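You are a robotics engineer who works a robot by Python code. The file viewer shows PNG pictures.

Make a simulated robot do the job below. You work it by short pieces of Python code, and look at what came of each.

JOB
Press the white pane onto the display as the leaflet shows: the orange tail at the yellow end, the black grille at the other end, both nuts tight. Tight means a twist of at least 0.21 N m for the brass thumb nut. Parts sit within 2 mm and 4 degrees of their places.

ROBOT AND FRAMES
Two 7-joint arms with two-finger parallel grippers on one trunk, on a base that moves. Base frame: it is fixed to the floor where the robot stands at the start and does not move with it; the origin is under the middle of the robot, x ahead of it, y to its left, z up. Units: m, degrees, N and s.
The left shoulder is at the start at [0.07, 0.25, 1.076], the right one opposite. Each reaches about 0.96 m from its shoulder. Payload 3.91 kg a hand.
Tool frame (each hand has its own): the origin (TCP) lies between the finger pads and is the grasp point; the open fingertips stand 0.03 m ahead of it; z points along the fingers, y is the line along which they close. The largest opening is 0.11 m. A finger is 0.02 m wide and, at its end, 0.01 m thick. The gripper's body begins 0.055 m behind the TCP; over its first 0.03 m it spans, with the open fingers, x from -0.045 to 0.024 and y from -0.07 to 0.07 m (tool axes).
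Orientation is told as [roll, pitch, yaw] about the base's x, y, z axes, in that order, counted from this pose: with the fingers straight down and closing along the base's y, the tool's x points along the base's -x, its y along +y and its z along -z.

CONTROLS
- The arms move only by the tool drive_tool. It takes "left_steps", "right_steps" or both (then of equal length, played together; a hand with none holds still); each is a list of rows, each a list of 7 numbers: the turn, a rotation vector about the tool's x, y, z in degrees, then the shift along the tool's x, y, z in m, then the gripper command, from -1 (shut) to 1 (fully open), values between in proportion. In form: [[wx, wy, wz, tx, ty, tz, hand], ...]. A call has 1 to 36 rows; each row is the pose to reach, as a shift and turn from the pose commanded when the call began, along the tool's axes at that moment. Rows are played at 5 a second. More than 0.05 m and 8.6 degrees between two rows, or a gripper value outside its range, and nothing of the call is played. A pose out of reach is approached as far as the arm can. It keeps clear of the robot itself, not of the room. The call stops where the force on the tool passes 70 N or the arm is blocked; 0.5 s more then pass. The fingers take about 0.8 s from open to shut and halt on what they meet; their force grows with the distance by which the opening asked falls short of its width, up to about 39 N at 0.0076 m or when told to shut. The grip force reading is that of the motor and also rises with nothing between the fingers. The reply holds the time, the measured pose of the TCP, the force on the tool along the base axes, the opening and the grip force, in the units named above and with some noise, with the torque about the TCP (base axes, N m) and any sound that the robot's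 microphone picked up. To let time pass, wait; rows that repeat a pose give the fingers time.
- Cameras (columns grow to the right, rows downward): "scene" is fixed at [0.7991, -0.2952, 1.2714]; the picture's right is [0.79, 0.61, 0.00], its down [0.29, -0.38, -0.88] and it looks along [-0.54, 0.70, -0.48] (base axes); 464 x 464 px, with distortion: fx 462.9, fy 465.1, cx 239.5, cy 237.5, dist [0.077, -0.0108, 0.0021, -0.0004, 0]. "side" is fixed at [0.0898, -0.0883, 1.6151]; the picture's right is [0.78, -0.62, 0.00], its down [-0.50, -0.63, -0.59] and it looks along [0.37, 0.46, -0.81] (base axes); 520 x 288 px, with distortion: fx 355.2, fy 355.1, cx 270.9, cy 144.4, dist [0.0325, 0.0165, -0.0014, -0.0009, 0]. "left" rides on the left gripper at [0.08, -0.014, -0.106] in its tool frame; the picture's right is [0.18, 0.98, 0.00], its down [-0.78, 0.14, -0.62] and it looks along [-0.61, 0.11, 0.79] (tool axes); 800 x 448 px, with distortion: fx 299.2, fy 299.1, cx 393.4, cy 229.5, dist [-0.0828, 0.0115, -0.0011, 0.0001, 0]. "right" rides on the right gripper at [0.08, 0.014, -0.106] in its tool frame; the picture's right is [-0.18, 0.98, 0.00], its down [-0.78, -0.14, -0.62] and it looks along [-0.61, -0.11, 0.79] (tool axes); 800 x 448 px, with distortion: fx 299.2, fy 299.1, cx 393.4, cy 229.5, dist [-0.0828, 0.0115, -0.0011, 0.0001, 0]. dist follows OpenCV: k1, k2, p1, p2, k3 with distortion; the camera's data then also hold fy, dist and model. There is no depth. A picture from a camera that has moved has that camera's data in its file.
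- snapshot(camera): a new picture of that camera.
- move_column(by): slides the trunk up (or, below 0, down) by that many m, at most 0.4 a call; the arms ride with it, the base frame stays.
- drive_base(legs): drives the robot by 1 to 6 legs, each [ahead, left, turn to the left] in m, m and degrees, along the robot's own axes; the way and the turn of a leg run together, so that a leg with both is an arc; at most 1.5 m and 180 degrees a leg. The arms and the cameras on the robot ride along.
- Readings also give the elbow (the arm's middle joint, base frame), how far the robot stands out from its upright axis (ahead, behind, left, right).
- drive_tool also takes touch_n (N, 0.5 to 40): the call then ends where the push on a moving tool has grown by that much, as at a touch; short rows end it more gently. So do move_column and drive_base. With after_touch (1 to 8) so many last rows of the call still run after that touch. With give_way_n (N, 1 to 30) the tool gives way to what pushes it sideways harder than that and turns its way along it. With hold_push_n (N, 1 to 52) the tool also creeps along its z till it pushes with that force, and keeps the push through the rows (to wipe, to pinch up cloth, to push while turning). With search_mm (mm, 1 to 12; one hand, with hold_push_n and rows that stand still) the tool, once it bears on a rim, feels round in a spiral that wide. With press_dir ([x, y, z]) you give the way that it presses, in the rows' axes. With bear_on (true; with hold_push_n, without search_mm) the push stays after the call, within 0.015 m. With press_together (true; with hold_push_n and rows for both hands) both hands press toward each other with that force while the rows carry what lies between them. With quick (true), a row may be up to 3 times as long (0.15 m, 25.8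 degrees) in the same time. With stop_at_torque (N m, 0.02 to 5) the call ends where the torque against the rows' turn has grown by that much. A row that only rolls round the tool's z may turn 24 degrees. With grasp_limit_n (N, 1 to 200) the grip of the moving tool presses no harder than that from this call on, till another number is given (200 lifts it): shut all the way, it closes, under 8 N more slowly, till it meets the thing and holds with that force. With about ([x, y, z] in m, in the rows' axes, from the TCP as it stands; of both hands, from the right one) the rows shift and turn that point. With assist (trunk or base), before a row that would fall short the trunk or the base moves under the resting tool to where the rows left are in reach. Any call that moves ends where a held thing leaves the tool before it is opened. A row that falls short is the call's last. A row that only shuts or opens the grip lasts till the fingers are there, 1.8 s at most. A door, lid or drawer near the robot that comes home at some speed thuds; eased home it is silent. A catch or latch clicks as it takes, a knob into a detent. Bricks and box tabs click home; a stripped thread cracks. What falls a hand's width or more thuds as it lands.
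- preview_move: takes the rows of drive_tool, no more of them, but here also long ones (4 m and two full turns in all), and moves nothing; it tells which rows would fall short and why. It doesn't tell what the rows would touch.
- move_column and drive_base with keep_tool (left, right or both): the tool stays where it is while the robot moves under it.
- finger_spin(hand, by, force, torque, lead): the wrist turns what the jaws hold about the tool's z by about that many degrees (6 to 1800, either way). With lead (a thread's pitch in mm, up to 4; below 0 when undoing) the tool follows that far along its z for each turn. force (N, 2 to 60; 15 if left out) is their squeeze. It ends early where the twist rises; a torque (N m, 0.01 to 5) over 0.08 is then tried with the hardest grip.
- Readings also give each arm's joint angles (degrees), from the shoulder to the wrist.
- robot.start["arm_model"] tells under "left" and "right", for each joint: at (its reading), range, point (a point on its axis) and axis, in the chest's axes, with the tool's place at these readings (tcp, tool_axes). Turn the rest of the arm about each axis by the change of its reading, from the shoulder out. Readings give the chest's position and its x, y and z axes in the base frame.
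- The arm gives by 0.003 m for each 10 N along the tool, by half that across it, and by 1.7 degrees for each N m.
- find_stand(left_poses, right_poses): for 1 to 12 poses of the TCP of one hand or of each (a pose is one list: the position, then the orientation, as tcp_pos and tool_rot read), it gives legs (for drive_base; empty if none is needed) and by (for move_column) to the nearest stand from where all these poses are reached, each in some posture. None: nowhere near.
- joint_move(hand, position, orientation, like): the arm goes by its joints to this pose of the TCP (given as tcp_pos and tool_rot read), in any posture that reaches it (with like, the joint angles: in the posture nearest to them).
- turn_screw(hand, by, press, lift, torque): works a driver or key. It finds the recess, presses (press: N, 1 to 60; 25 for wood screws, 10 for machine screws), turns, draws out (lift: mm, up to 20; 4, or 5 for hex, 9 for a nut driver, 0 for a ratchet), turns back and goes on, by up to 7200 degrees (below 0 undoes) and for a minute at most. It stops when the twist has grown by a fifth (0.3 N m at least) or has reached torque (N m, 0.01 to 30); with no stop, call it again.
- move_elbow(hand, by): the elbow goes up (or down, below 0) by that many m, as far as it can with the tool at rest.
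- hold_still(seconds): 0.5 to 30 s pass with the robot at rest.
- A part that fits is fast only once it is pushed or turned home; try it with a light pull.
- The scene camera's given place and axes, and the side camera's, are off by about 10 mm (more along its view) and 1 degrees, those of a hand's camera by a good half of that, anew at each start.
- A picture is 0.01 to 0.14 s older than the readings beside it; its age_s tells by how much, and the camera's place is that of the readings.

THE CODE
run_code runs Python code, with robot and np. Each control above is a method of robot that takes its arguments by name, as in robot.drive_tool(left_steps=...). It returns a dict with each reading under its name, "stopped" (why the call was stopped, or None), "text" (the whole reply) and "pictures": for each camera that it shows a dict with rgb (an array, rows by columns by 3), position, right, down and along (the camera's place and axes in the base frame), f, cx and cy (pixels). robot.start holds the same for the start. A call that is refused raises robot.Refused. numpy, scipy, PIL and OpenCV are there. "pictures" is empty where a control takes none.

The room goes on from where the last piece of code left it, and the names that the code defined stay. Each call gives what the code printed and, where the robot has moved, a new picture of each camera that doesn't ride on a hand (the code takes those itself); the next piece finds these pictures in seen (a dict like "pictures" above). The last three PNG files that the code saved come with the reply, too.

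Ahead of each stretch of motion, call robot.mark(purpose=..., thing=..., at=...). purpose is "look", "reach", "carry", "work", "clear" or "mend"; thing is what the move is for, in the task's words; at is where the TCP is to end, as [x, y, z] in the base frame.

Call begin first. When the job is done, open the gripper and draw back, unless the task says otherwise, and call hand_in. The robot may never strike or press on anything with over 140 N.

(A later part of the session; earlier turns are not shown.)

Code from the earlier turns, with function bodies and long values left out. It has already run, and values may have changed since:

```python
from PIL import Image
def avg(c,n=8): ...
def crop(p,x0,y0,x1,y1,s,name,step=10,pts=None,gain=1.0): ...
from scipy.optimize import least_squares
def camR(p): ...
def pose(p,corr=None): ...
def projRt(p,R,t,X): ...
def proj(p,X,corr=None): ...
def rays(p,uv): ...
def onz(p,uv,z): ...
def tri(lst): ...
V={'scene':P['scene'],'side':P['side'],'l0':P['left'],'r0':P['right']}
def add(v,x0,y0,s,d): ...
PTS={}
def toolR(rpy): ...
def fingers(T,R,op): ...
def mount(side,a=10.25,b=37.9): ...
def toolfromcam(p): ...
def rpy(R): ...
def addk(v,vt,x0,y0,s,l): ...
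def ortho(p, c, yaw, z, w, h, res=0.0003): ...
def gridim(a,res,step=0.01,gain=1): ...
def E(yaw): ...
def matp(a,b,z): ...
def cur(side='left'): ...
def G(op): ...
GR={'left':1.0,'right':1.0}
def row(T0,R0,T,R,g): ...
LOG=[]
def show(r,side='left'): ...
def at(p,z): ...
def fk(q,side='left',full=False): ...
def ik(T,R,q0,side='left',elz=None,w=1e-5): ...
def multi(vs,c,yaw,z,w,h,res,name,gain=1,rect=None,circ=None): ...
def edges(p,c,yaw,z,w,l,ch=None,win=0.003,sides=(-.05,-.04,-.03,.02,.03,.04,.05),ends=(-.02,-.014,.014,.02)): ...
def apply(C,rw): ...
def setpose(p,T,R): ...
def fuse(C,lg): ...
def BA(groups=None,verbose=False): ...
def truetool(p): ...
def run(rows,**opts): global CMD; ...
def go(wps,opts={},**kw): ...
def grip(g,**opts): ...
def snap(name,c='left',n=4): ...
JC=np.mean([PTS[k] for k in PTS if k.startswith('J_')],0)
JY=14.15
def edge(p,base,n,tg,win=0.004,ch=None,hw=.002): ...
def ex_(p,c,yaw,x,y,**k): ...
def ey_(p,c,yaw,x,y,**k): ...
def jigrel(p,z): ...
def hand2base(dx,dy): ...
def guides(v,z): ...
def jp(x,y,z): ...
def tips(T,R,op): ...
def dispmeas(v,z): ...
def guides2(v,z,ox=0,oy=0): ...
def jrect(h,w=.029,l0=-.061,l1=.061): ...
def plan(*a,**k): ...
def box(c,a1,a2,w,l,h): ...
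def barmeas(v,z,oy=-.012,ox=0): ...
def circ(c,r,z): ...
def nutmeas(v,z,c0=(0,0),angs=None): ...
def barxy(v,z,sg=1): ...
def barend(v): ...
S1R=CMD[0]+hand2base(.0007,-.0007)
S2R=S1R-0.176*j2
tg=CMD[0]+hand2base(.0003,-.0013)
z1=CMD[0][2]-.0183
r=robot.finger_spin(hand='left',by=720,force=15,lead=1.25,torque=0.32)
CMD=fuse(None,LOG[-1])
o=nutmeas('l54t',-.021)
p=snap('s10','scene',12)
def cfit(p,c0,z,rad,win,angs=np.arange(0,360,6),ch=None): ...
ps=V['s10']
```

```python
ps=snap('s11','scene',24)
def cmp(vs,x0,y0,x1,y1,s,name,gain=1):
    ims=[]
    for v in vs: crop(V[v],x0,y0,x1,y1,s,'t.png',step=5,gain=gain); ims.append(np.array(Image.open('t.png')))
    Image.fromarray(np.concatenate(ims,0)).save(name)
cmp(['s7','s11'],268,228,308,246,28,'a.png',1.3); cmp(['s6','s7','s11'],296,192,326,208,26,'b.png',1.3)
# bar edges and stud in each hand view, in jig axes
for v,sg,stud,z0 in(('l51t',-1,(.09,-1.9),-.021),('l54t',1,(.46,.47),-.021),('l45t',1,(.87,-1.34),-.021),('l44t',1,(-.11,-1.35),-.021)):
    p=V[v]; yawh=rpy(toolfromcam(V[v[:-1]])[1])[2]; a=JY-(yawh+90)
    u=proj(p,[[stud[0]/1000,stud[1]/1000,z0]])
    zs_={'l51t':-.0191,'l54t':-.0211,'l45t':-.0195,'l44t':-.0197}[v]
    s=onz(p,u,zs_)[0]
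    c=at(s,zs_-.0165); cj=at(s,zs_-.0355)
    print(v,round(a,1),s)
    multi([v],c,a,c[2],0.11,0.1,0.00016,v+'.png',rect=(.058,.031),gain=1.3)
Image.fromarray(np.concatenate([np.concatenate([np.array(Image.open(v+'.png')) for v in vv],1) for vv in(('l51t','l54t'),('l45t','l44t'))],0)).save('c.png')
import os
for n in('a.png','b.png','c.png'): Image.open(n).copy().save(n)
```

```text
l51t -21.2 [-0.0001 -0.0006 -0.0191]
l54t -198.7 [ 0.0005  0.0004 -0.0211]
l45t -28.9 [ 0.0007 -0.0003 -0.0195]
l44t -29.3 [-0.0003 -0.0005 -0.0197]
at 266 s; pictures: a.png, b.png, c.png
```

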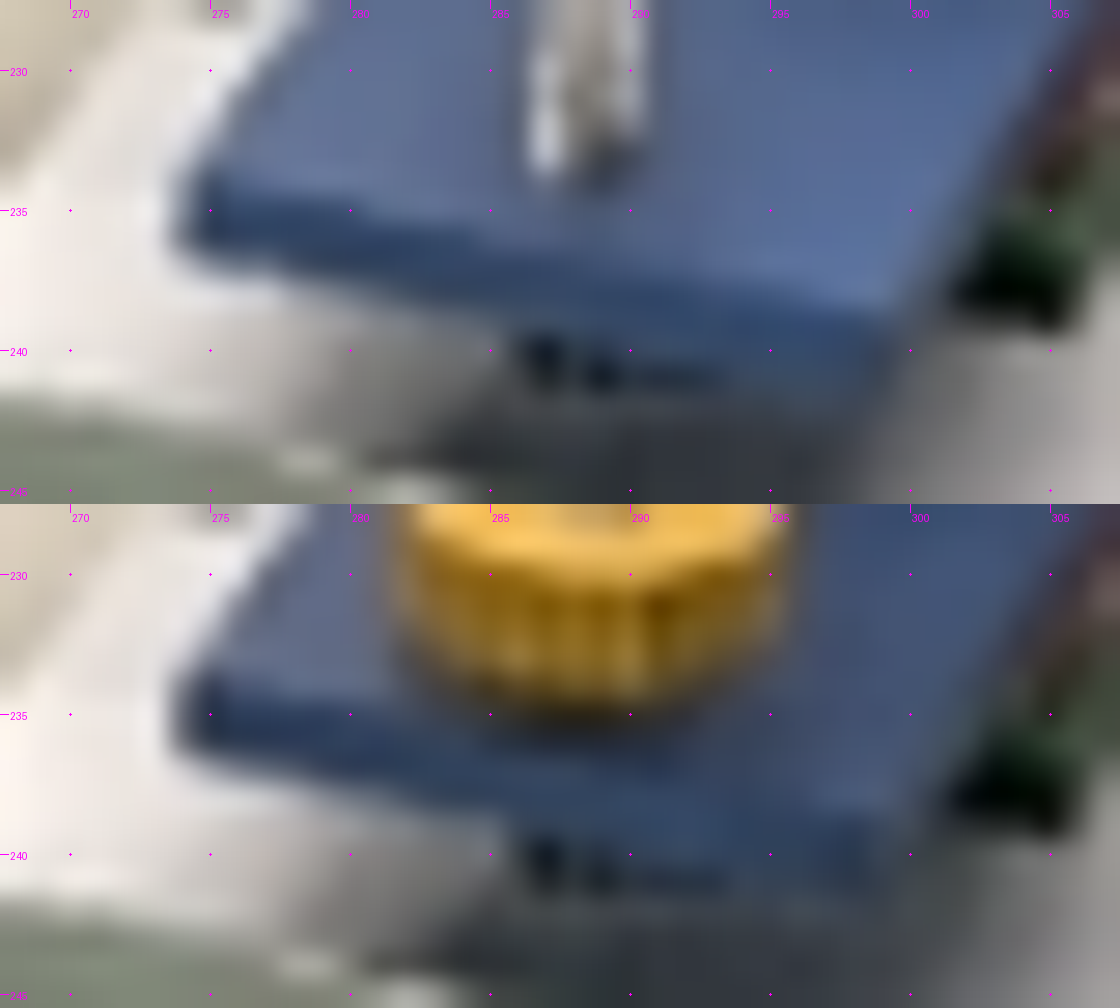

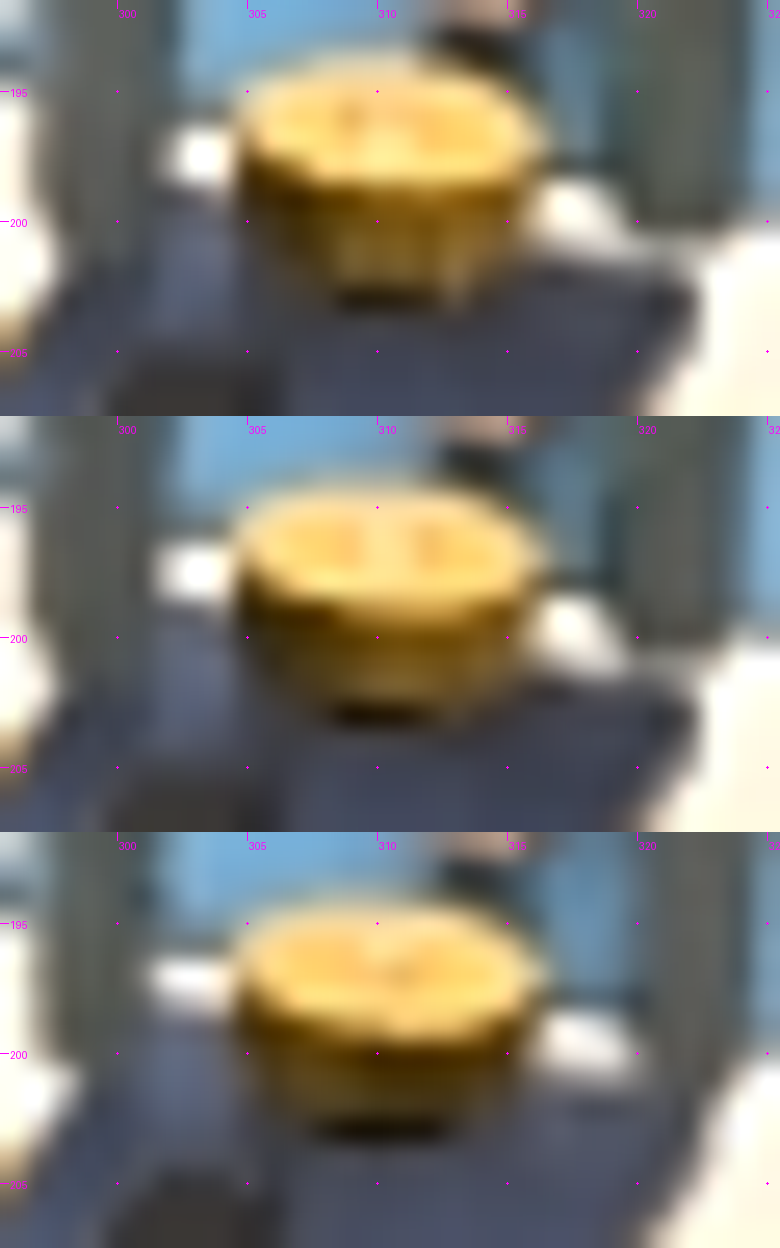

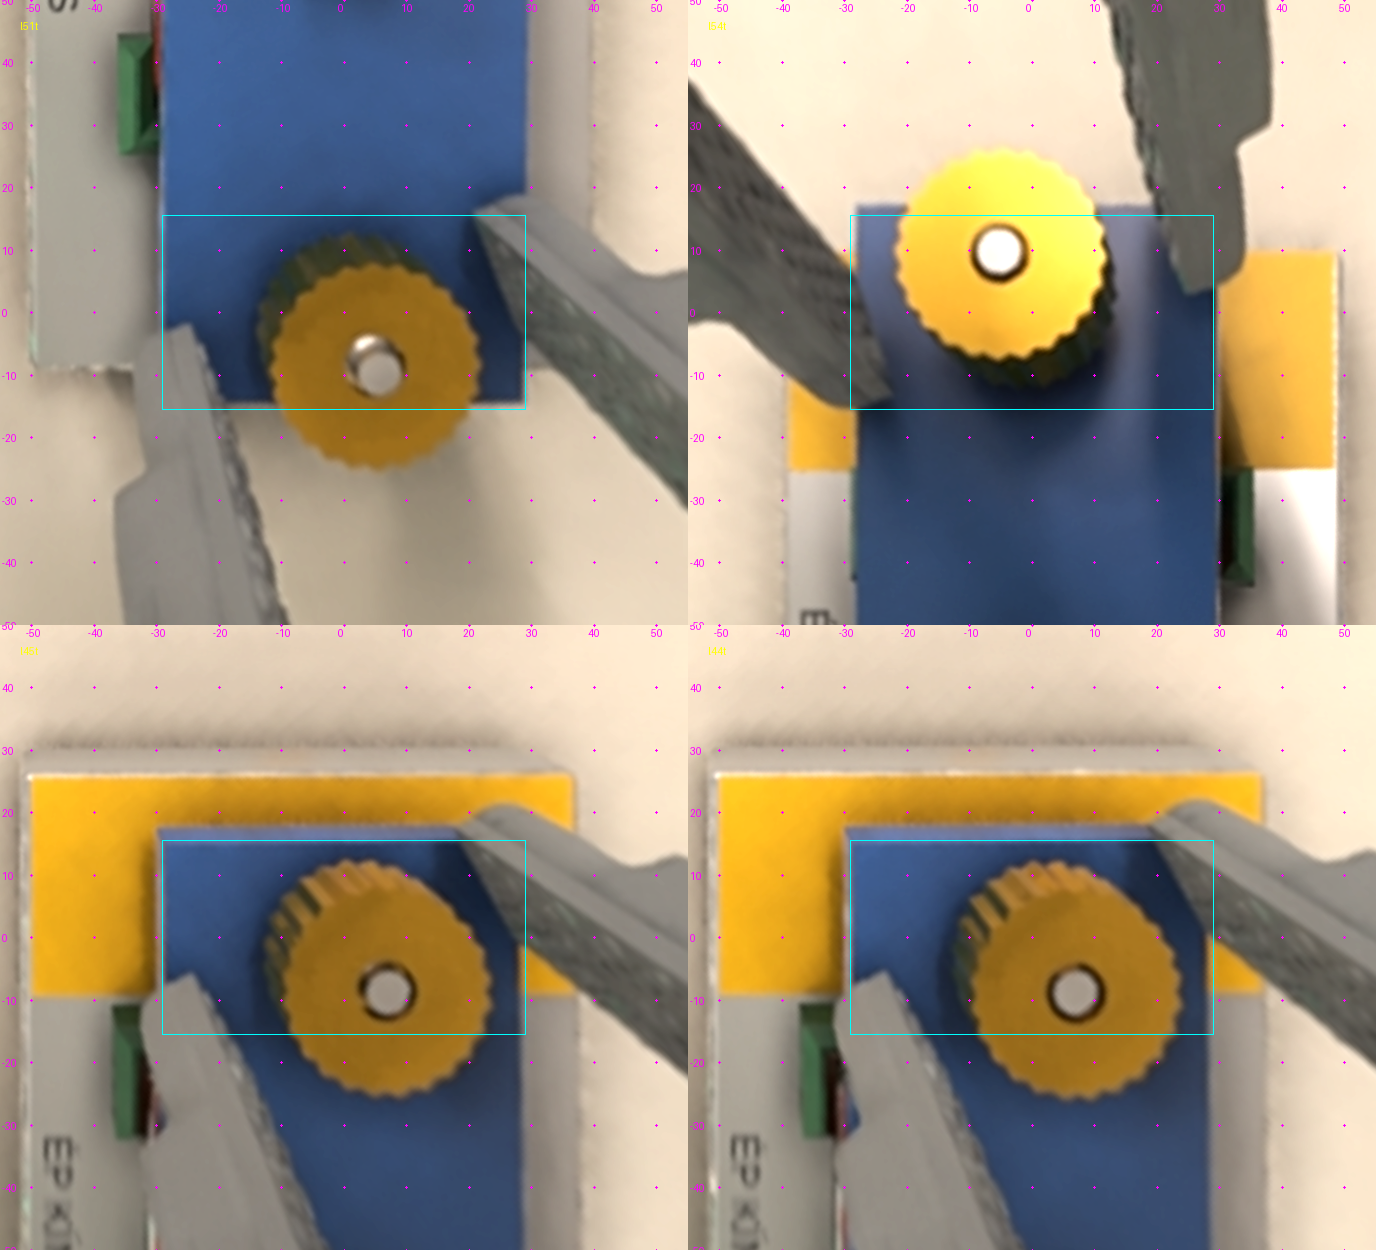

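```python
print(len(LOG))
for r in LOG[-6:]:
    try:
        print('-----'); print(r['text'][:1500])
    except Exception as e:
        print('err',e)
print(CMD)
from PIL import Image
p=robot.snapshot(camera='left')['pictures']['left']
Image.fromarray(p['rgb']).save('l.png')
p=robot.snapshot(camera='side')['pictures']['side']
Image.fromarray(p['rgb']).resize((1040,576),Image.LANCZOS).save('sd.png')
p=robot.snapshot(camera='scene')['pictures']['scene']
Image.fromarray(p['rgb']).resize((928,928),Image.LANCZOS).save('sc.png')
```

```text
56
-----
err tuple indices must be integers or slices, not str
-----
err tuple indices must be integers or slices, not str
-----
err tuple indices must be integers or slices, not str
-----
err tuple indices must be integers or slices, not str
-----
err tuple indices must be integers or slices, not str
-----
err tuple indices must be integers or slices, not str
(array([0.3119, 0.6474, 0.8367]), array([[ 0.5418, -0.8405, -0.    ],
       [-0.8405, -0.5418,  0.0007],
       [-0.0006, -0.0004, -1.    ]]))
at 266 s; pictures: l.png, sd.png, sc.png
```

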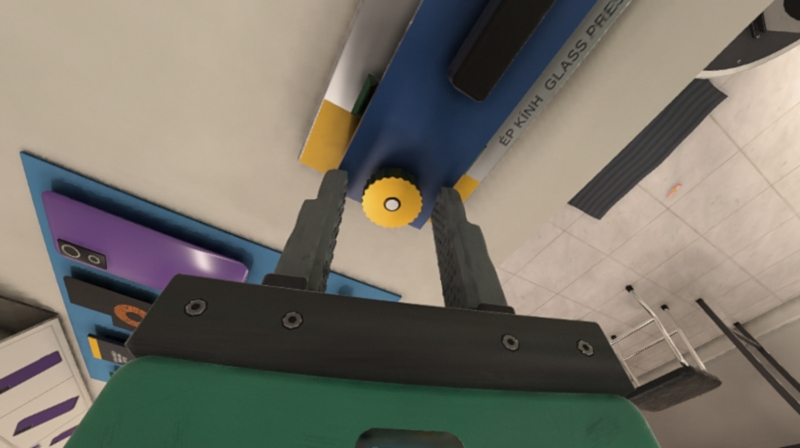

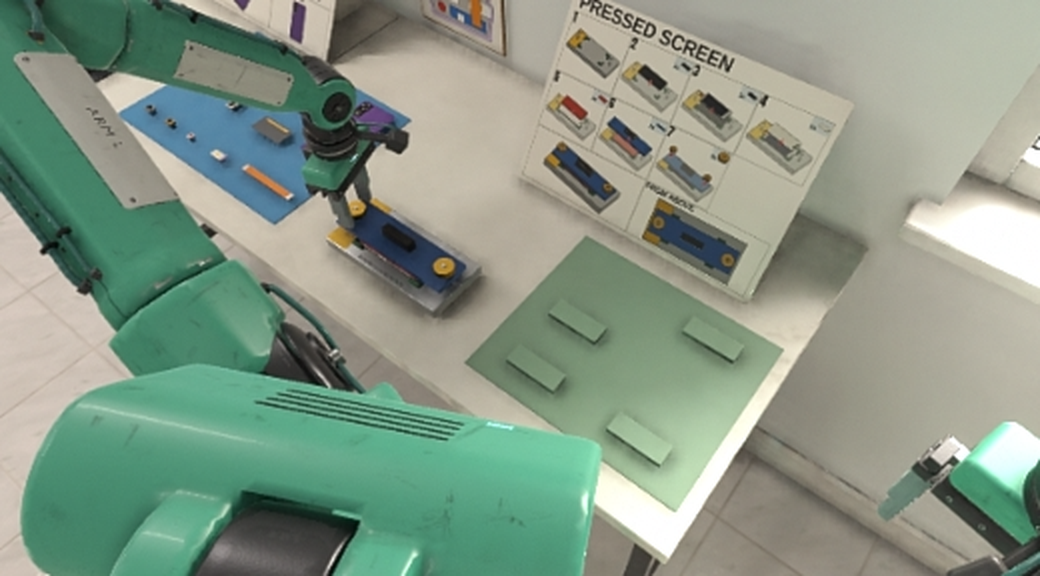

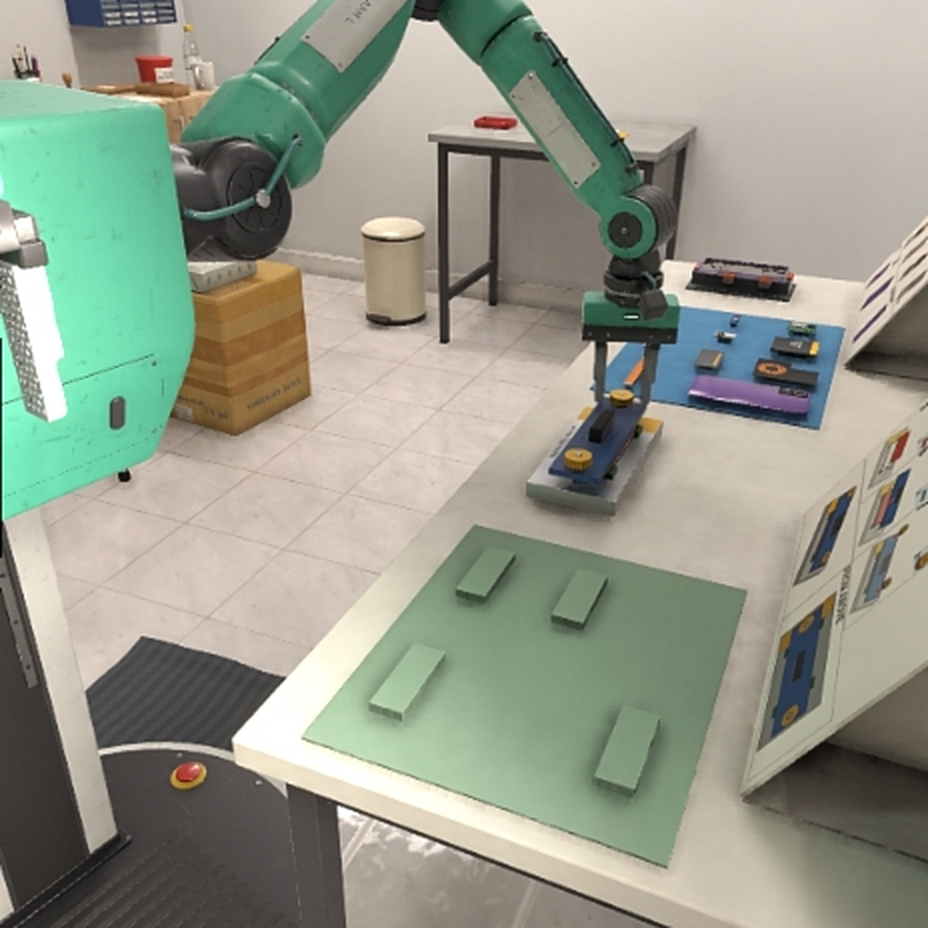

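```python
robot.mark(purpose='work',thing='brass thumb nut at the yellow end (check that it is tight)',at=[float(x) for x in CMD[0]])
r=grip(-1,grasp_limit_n=200)
print(r['text'])
rows=[[0,0,0.3*(i+1),0,0,0,-1] for i in range(20)]
r=run(rows,stop_at_torque=0.25)
print(r['text'])
```

```text
stopped None | t 266.9 | cam-tcp [0.3114 0.6478 0.836 ] [ -0.29  -0.17 122.83] | read [0.3111, 0.6472, 0.836] [-0.3, 0.0, 122.9]
   F [-1.8, 1.0, 1.2] M [0.09, -0.14, 0.05] open 0.0282 grip 39.4 q [11.3, 122.5, -53.0, 112.1, 113.1, -45.1, 116.6]
    {'left_mean force': [-0.74, 0.34, 0.07], 'right_mean force': [-0.25, -0.02, 0.27], "left joints allow a turn about the tool's z of": [290.0, -90.0]}
   cmd [0.3119 0.6474 0.8367] [ -0.02  -0.03 122.8 ] 1 rows
clock: 266.9
left_tcp_pos: [0.3111, 0.6472, 0.836]
left_tool_rot: [-0.3, 0.0, 122.9]
left_force: [-1.8, 1.0, 1.2]
left_mean force: [-0.74, 0.34, 0.07]
left_wrist_torque: [0.09, -0.14, 0.05]
left_opening: 0.0282
left_grip_force: 39.4
left_joint angles: [11.3, 122.5, -53.0, 112.1, 113.1, -45.1, 116.6]
left_elbow: [0.0408, 0.5963, 1.2802]
right_tcp_pos: [0.3926, -0.1679, 1.1181]
right_tool_rot: [-0.1, 0.0, 0.0]
right_force: [-0.1, 0.4, 0.0]
right_mean force: [-0.25, -0.02, 0.27]
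right_wrist_torque: [0.04, 0.01, 0.03]
right_opening: 0.1099
right_grip_force: 0.0
right_joint angles: [114.6, 45.3, -77.5, 123.3, 121.8, -104.2, 84.0]
right_elbow: [0.3383, -0.5212, 1.209]
left joints allow a turn about the tool's z of: [290.0, -90.0]
trunk travel left (down, up): [-0.517, 0.423]
robot x, y, heading: [0.0021, -0.0023, -0.0]
stands out: [0.438, 0.29, 0.697, 0.594]
chest position: [0.0018, 0.0011, 1.0808]
chest axes: [[1.0, 0.0002, -0.002], [-0.0002, 1.0, -0.0012], [0.002, 0.0012, 1.0]]
stopped stopped in row 5 (left hand): the torque grew by the amount asked; the commanded pose is now the measured one | t 268.2 | cam-tcp [0.3115 0.6478 0.8359] [ -0.2   -0.19 122.6 ] | read [0.3111, 0.6471, 0.836] [-0.2, -0.1, 122.6]
   F [0.3, 0.8, 0.2] M [0.01, 0.04, 0.02] open 0.0282 grip 39.1 q [11.4, 122.5, -53.1, 112.0, 113.2, -45.3, 116.3]
    {"left joints allow a turn about the tool's z of": [290.0, -90.0], 'stopped in row 5 (left hand)': 'the torque grew by the amount asked; the commanded pose is now the measured one'}
   cmd [0.3113 0.6475 0.836 ] [ -0.2   -0.14 122.6 ] 20 rows
clock: 268.2
left_tcp_pos: [0.3111, 0.6471, 0.836]
left_tool_rot: [-0.2, -0.1, 122.6]
left_force: [0.3, 0.8, 0.2]
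left_wrist_torque: [0.01, 0.04, 0.02]
left_opening: 0.0282
left_grip_force: 39.1
left_joint angles: [11.4, 122.5, -53.1, 112.0, 113.2, -45.3, 116.3]
left_elbow: [0.0451, 0.5926, 1.2789]
right_tcp_pos: [0.3929, -0.1682, 1.1178]
right_tool_rot: [-0.1, 0.0, 0.0]
right_force: [0.1, -0.1, -0.1]
right_wrist_torque: [0.03, -0.01, 0.0]
right_opening: 0.1099
right_grip_force: 0.0
right_joint angles: [114.6, 45.3, -77.5, 123.3, 121.8, -104.2, 84.0]
right_elbow: [0.3383, -0.5212, 1.209]
left joints allow a turn about the tool's z of: [290.0, -90.0]
trunk travel left (down, up): [-0.517, 0.423]
robot x, y, heading: [0.0021, -0.0023, -0.0]
stands out: [0.438, 0.29, 0.697, 0.595]
chest position: [0.002, 0.0008, 1.0807]
chest axes: [[1.0, -0.0001, -0.0022], [0.0001, 1.0, -0.0009], [0.0022, 0.0009, 1.0]]
stopped in row 5 (left hand): the torque grew by the amount asked; the commanded pose is now the measured one
at 268 s; pictures: scene, side
```

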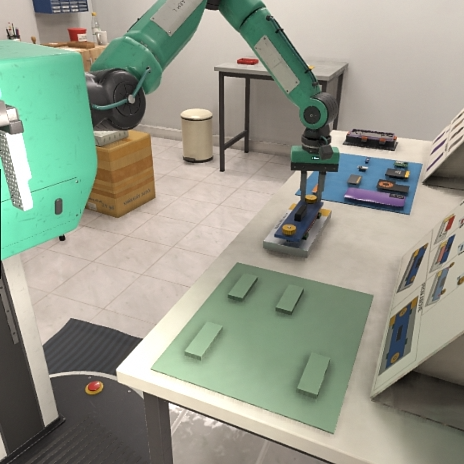

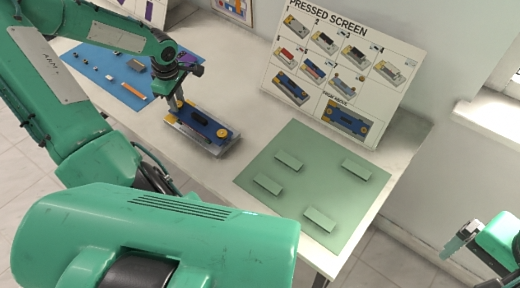

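```python
p0=CMD[0].copy(); y0=rpy(CMD[1])[2]
end=np.array([0.285,0.615,1.0])
wps=[(np.array([p0[0],p0[1],0.90]),y0),(end,y0-12)]
GR['left']=G(0.05)
rows=plan(wps,start=CMD,v=0.16,g=1.0,gspan=(0.3,0.9))
print(np.round(rows,3))
print(robot.preview_move(left_steps=rows)['text'])
```

```text
[[-0.027  0.019  0.04  -0.    -0.    -0.041 -0.091]
 [-0.073  0.067  3.37   0.003  0.011 -0.092  0.091]
 [-0.127  0.118  7.685  0.008  0.025 -0.128  0.455]
 [-0.165  0.149 10.561  0.011  0.034 -0.152  0.818]
 [-0.184  0.164 12.     0.013  0.039 -0.164  1.   ]]
every row is in reach
at 268 s; pictures: scene, side
```

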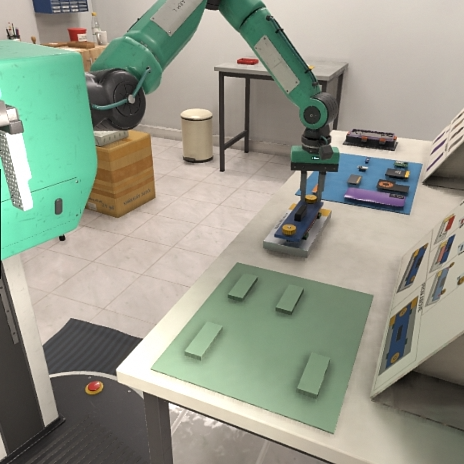

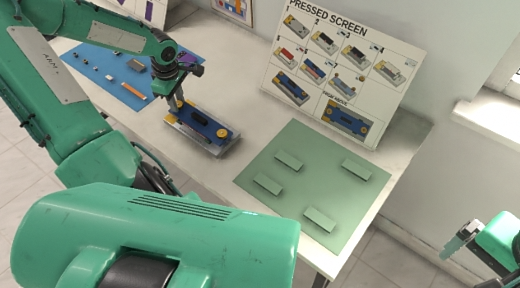

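```python
end=np.array([0.29,0.62,0.99])
robot.mark(purpose='clear',thing='brass thumb nut at the yellow end',at=[float(x) for x in end])
r=grip(G(0.05))
assert r['left_opening']>0.04
p0=CMD[0].copy(); y0=rpy(CMD[1])[2]
rows=plan([(np.array([p0[0],p0[1],0.90]),y0),(end,y0)],start=CMD,v=0.11,g=1.0,gspan=(0.3,0.9))
print(np.round(rows,3))
r=run(rows)
p=snap('fin'); Image.fromarray(np.clip(p['rgb'],0,255).astype(np.uint8)).resize((1600,896),Image.BICUBIC).save('l.png')
s=snap('finside','side'); crop(s,140,70,270,180,8,'sd.png',step=0)
c=snap('finscene','scene'); crop(c,245,175,355,275,9,'sc.png',step=0)
```

```text
stopped None | t 268.7 | cam-tcp [0.3117 0.6481 0.8356] [ -0.12  -0.17 122.6 ] | read [0.3114, 0.6475, 0.8357] [-0.1, -0.1, 122.6]
   F [-0.7, 0.2, -0.8] M [-0.01, 0.0, 0.04] open 0.0502 grip 0.1 q [11.4, 122.4, -53.0, 111.9, 113.2, -45.4, 116.2]
    {'left_mean force': [-0.45, -0.08, 0.05], 'right_mean force': [-0.21, -0.07, -0.07], "left joints allow a turn about the tool's z of": [290.0, -90.0]}
   cmd [0.3113 0.6475 0.836 ] [ -0.2   -0.14 122.6 ] 1 rows
[[-0.038  0.027 -0.    -0.    -0.    -0.03  -0.091]
 [-0.114  0.082 -0.     0.003  0.009 -0.09   0.273]
 [-0.171  0.123 -0.     0.009  0.025 -0.133  0.727]
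 [-0.2    0.143 -0.     0.011  0.032 -0.154  1.   ]]
Traceback (most recent call last):
  File "code82", line 9, in <module>
    r=run(rows)
  File "code20", line 4, in run
    r=robot.drive_tool(left_steps=rows,**opts); GR['left']=rows[-1][6]; show(r)
Refused: row 2 steps farther than a row can; nothing moved
at 269 s; pictures: scene, side
```

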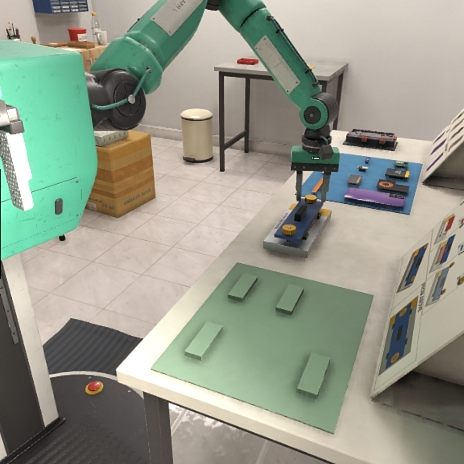

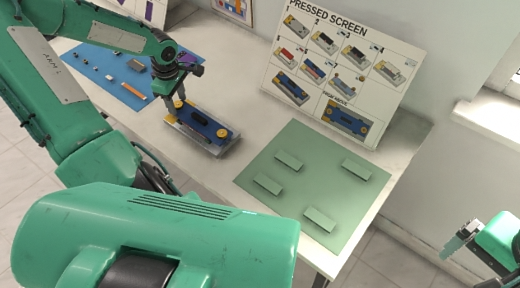

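```python
rows=plan([(np.array([p0[0],p0[1],0.90]),y0),(end,y0)],start=CMD,v=0.032,g=1.0,gspan=(0.3,0.9))
print(np.round(rows,3))
r=run(rows)
p=snap('fin'); Image.fromarray(np.clip(p['rgb'],0,255).astype(np.uint8)).resize((1600,896),Image.BICUBIC).save('l.png')
s=snap('finside','side'); crop(s,140,70,270,180,8,'sd.png',step=0)
c=snap('finscene','scene'); crop(c,245,175,355,275,9,'sc.png',step=0)
```

```text
[[-0.012  0.009 -0.    -0.    -0.    -0.01  -0.091]
 [-0.036  0.026 -0.    -0.    -0.    -0.029 -0.091]
 [-0.073  0.052 -0.     0.001  0.002 -0.058  0.045]
 [-0.109  0.078 -0.     0.003  0.008 -0.086  0.273]
 [-0.145  0.104 -0.     0.006  0.018 -0.113  0.5  ]
 [-0.173  0.124 -0.     0.009  0.025 -0.134  0.727]
 [-0.191  0.137 -0.     0.01   0.03  -0.147  0.955]
 [-0.2    0.143 -0.     0.011  0.032 -0.154  1.   ]]
stopped None | t 270.8 | cam-tcp [0.2907 0.6202 0.9906] [ -0.21  -0.26 122.67] | read [0.2896, 0.6185, 0.9914] [-0.3, -0.4, 122.6]
   F [0.2, 0.3, 0.0] M [0.01, -0.03, 0.02] open 0.1098 grip 0.0 q [26.2, 136.0, -48.4, 116.9, 123.5, -63.2, 112.1]
    {"left joints allow a turn about the tool's z of": [290.0, -70.0]}
   cmd [0.29 0.62 0.99] [  0.    0.  122.6] 8 rows
at 271 s; pictures: scene, side, l.png, sd.png, sc.png
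```

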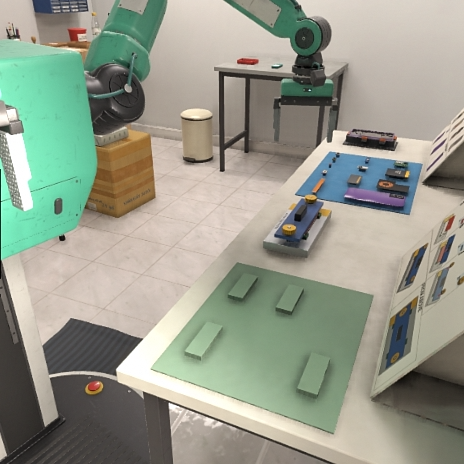

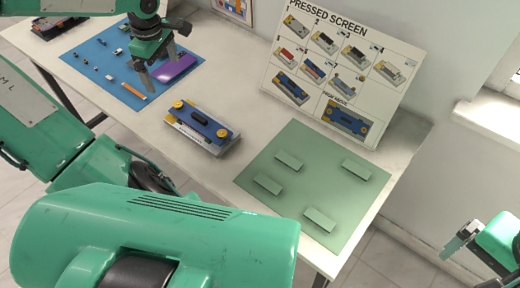

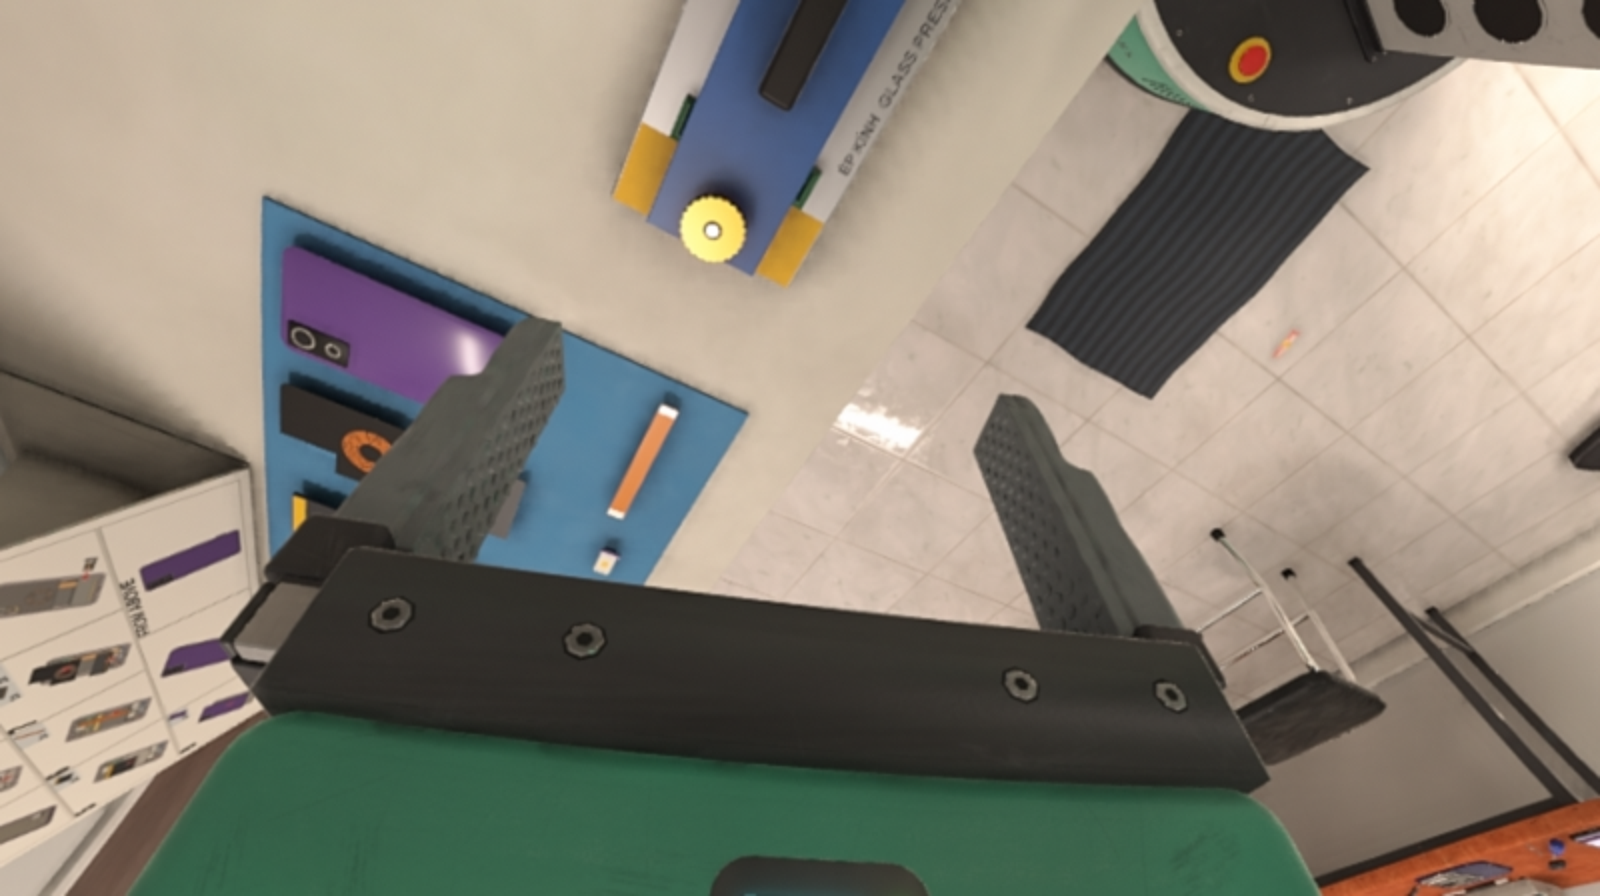

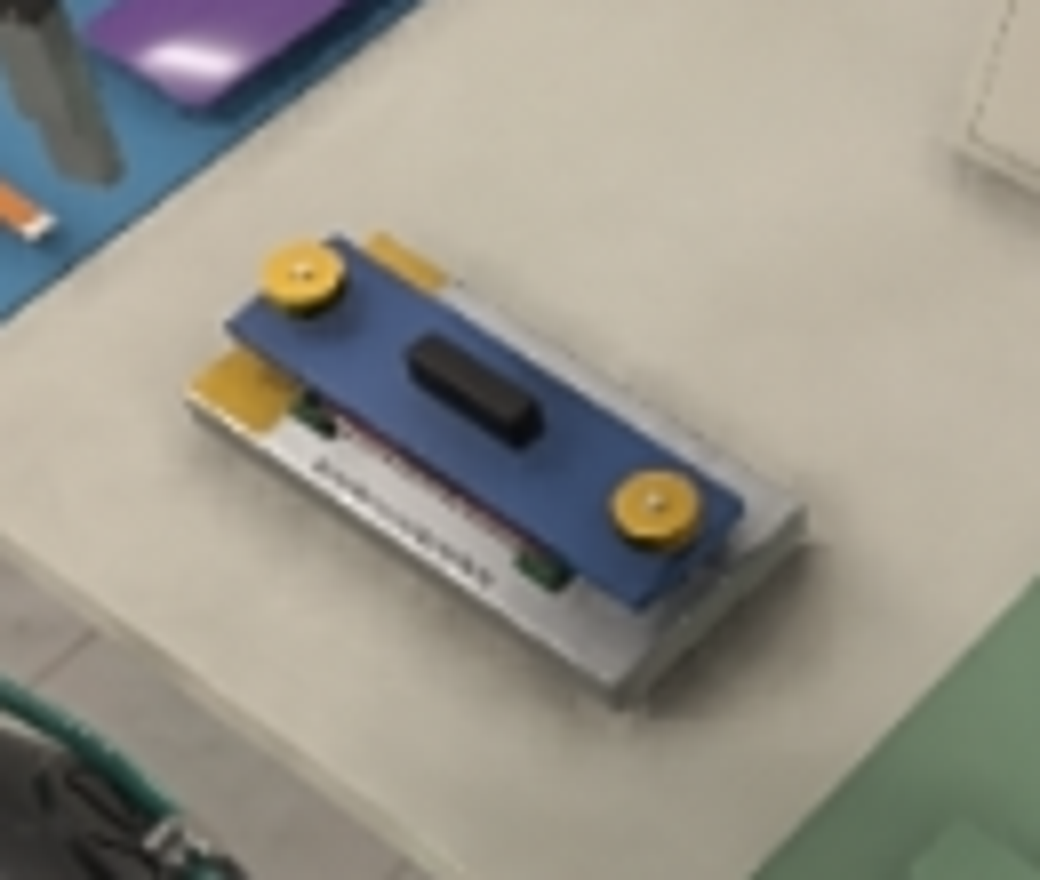

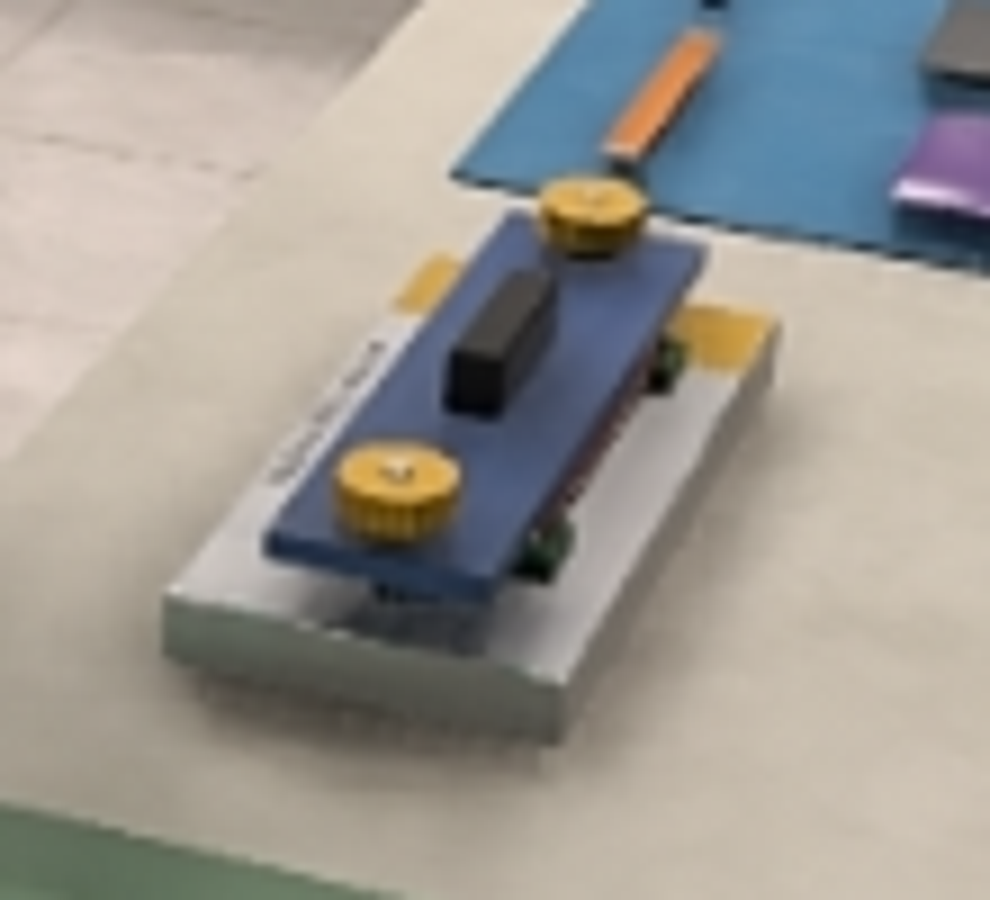

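```python
print(S1R,S2R,JC)
c=snap('finscene','scene',8); s=snap('finside','side',8)
def circ(cn,z,r): 
    a=np.linspace(0,2*np.pi,40); return np.c_[cn[0]+r*np.cos(a),cn[1]+r*np.sin(a),np.full(40,z)]
u=np.array([-np.sin(np.radians(14.15)),np.cos(np.radians(14.15))]); w=np.array([u[1],-u[0]])
jc=np.array(JC[:2]); s1=jc+0.088*u; s2=jc-0.088*u
def rect(a,b,z): return np.array([[*(jc+i*a*u+j*b*w),z] for i,j in((1,1),(1,-1),(-1,-1),(-1,1),(1,1))])
for v,box,sc,f in((c,(255,185,340,265),12,'sc.png'),(s,(155,90,250,165),11,'sd.png')):
    pts=[proj(v,circ(s1,0.813,0.0146)),proj(v,circ(s2,0.813,0.0146)),proj(v,rect(0.1,0.028,0.799))]
    crop(v,*box,sc,f,step=0,pts=pts)
```

```text
[0.3102 0.6456 0.8354] [0.3533 0.475  0.8354] [0.3337 0.5605 0.7768]
at 271 s; pictures: sc.png, sd.png
```

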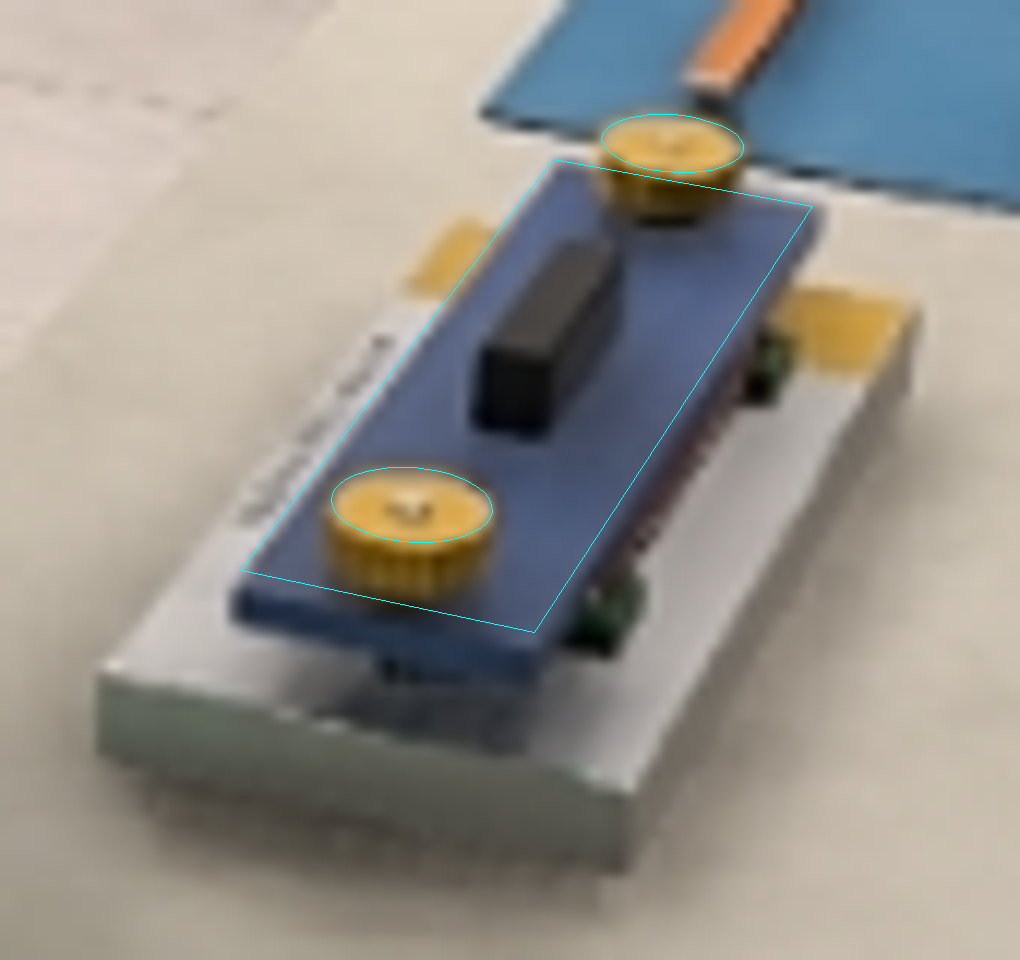

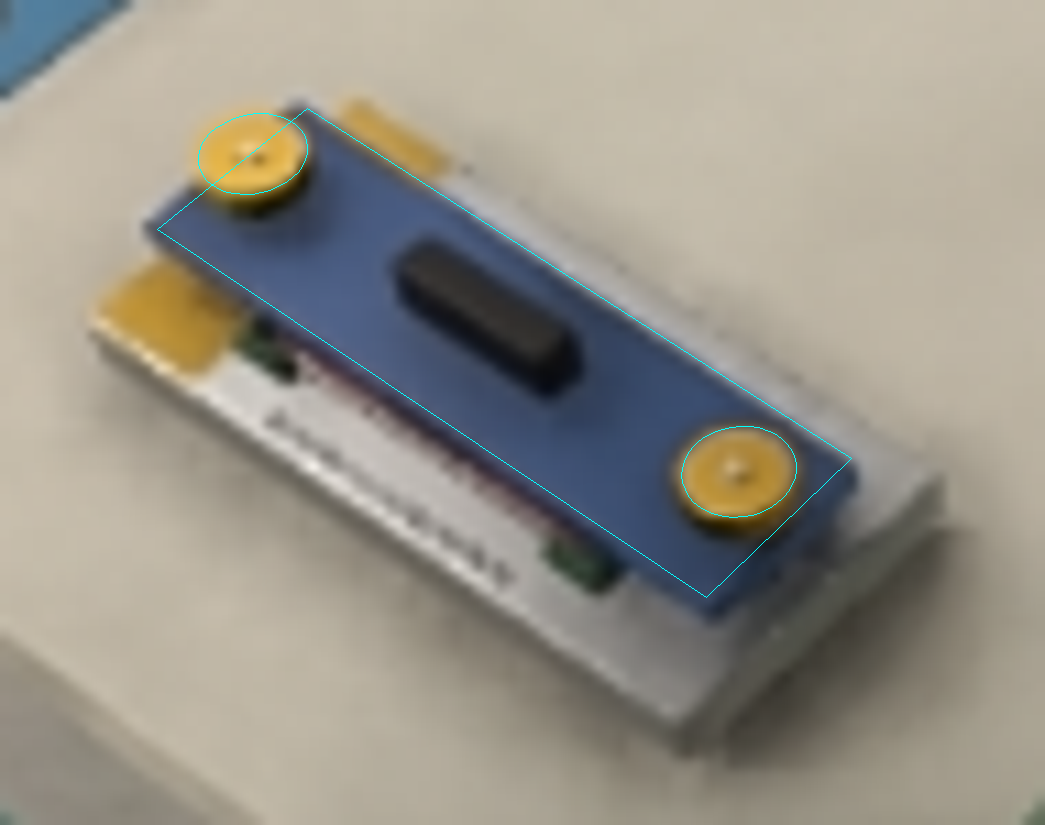

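Request:
hand_in()

```text
Handed in.
```

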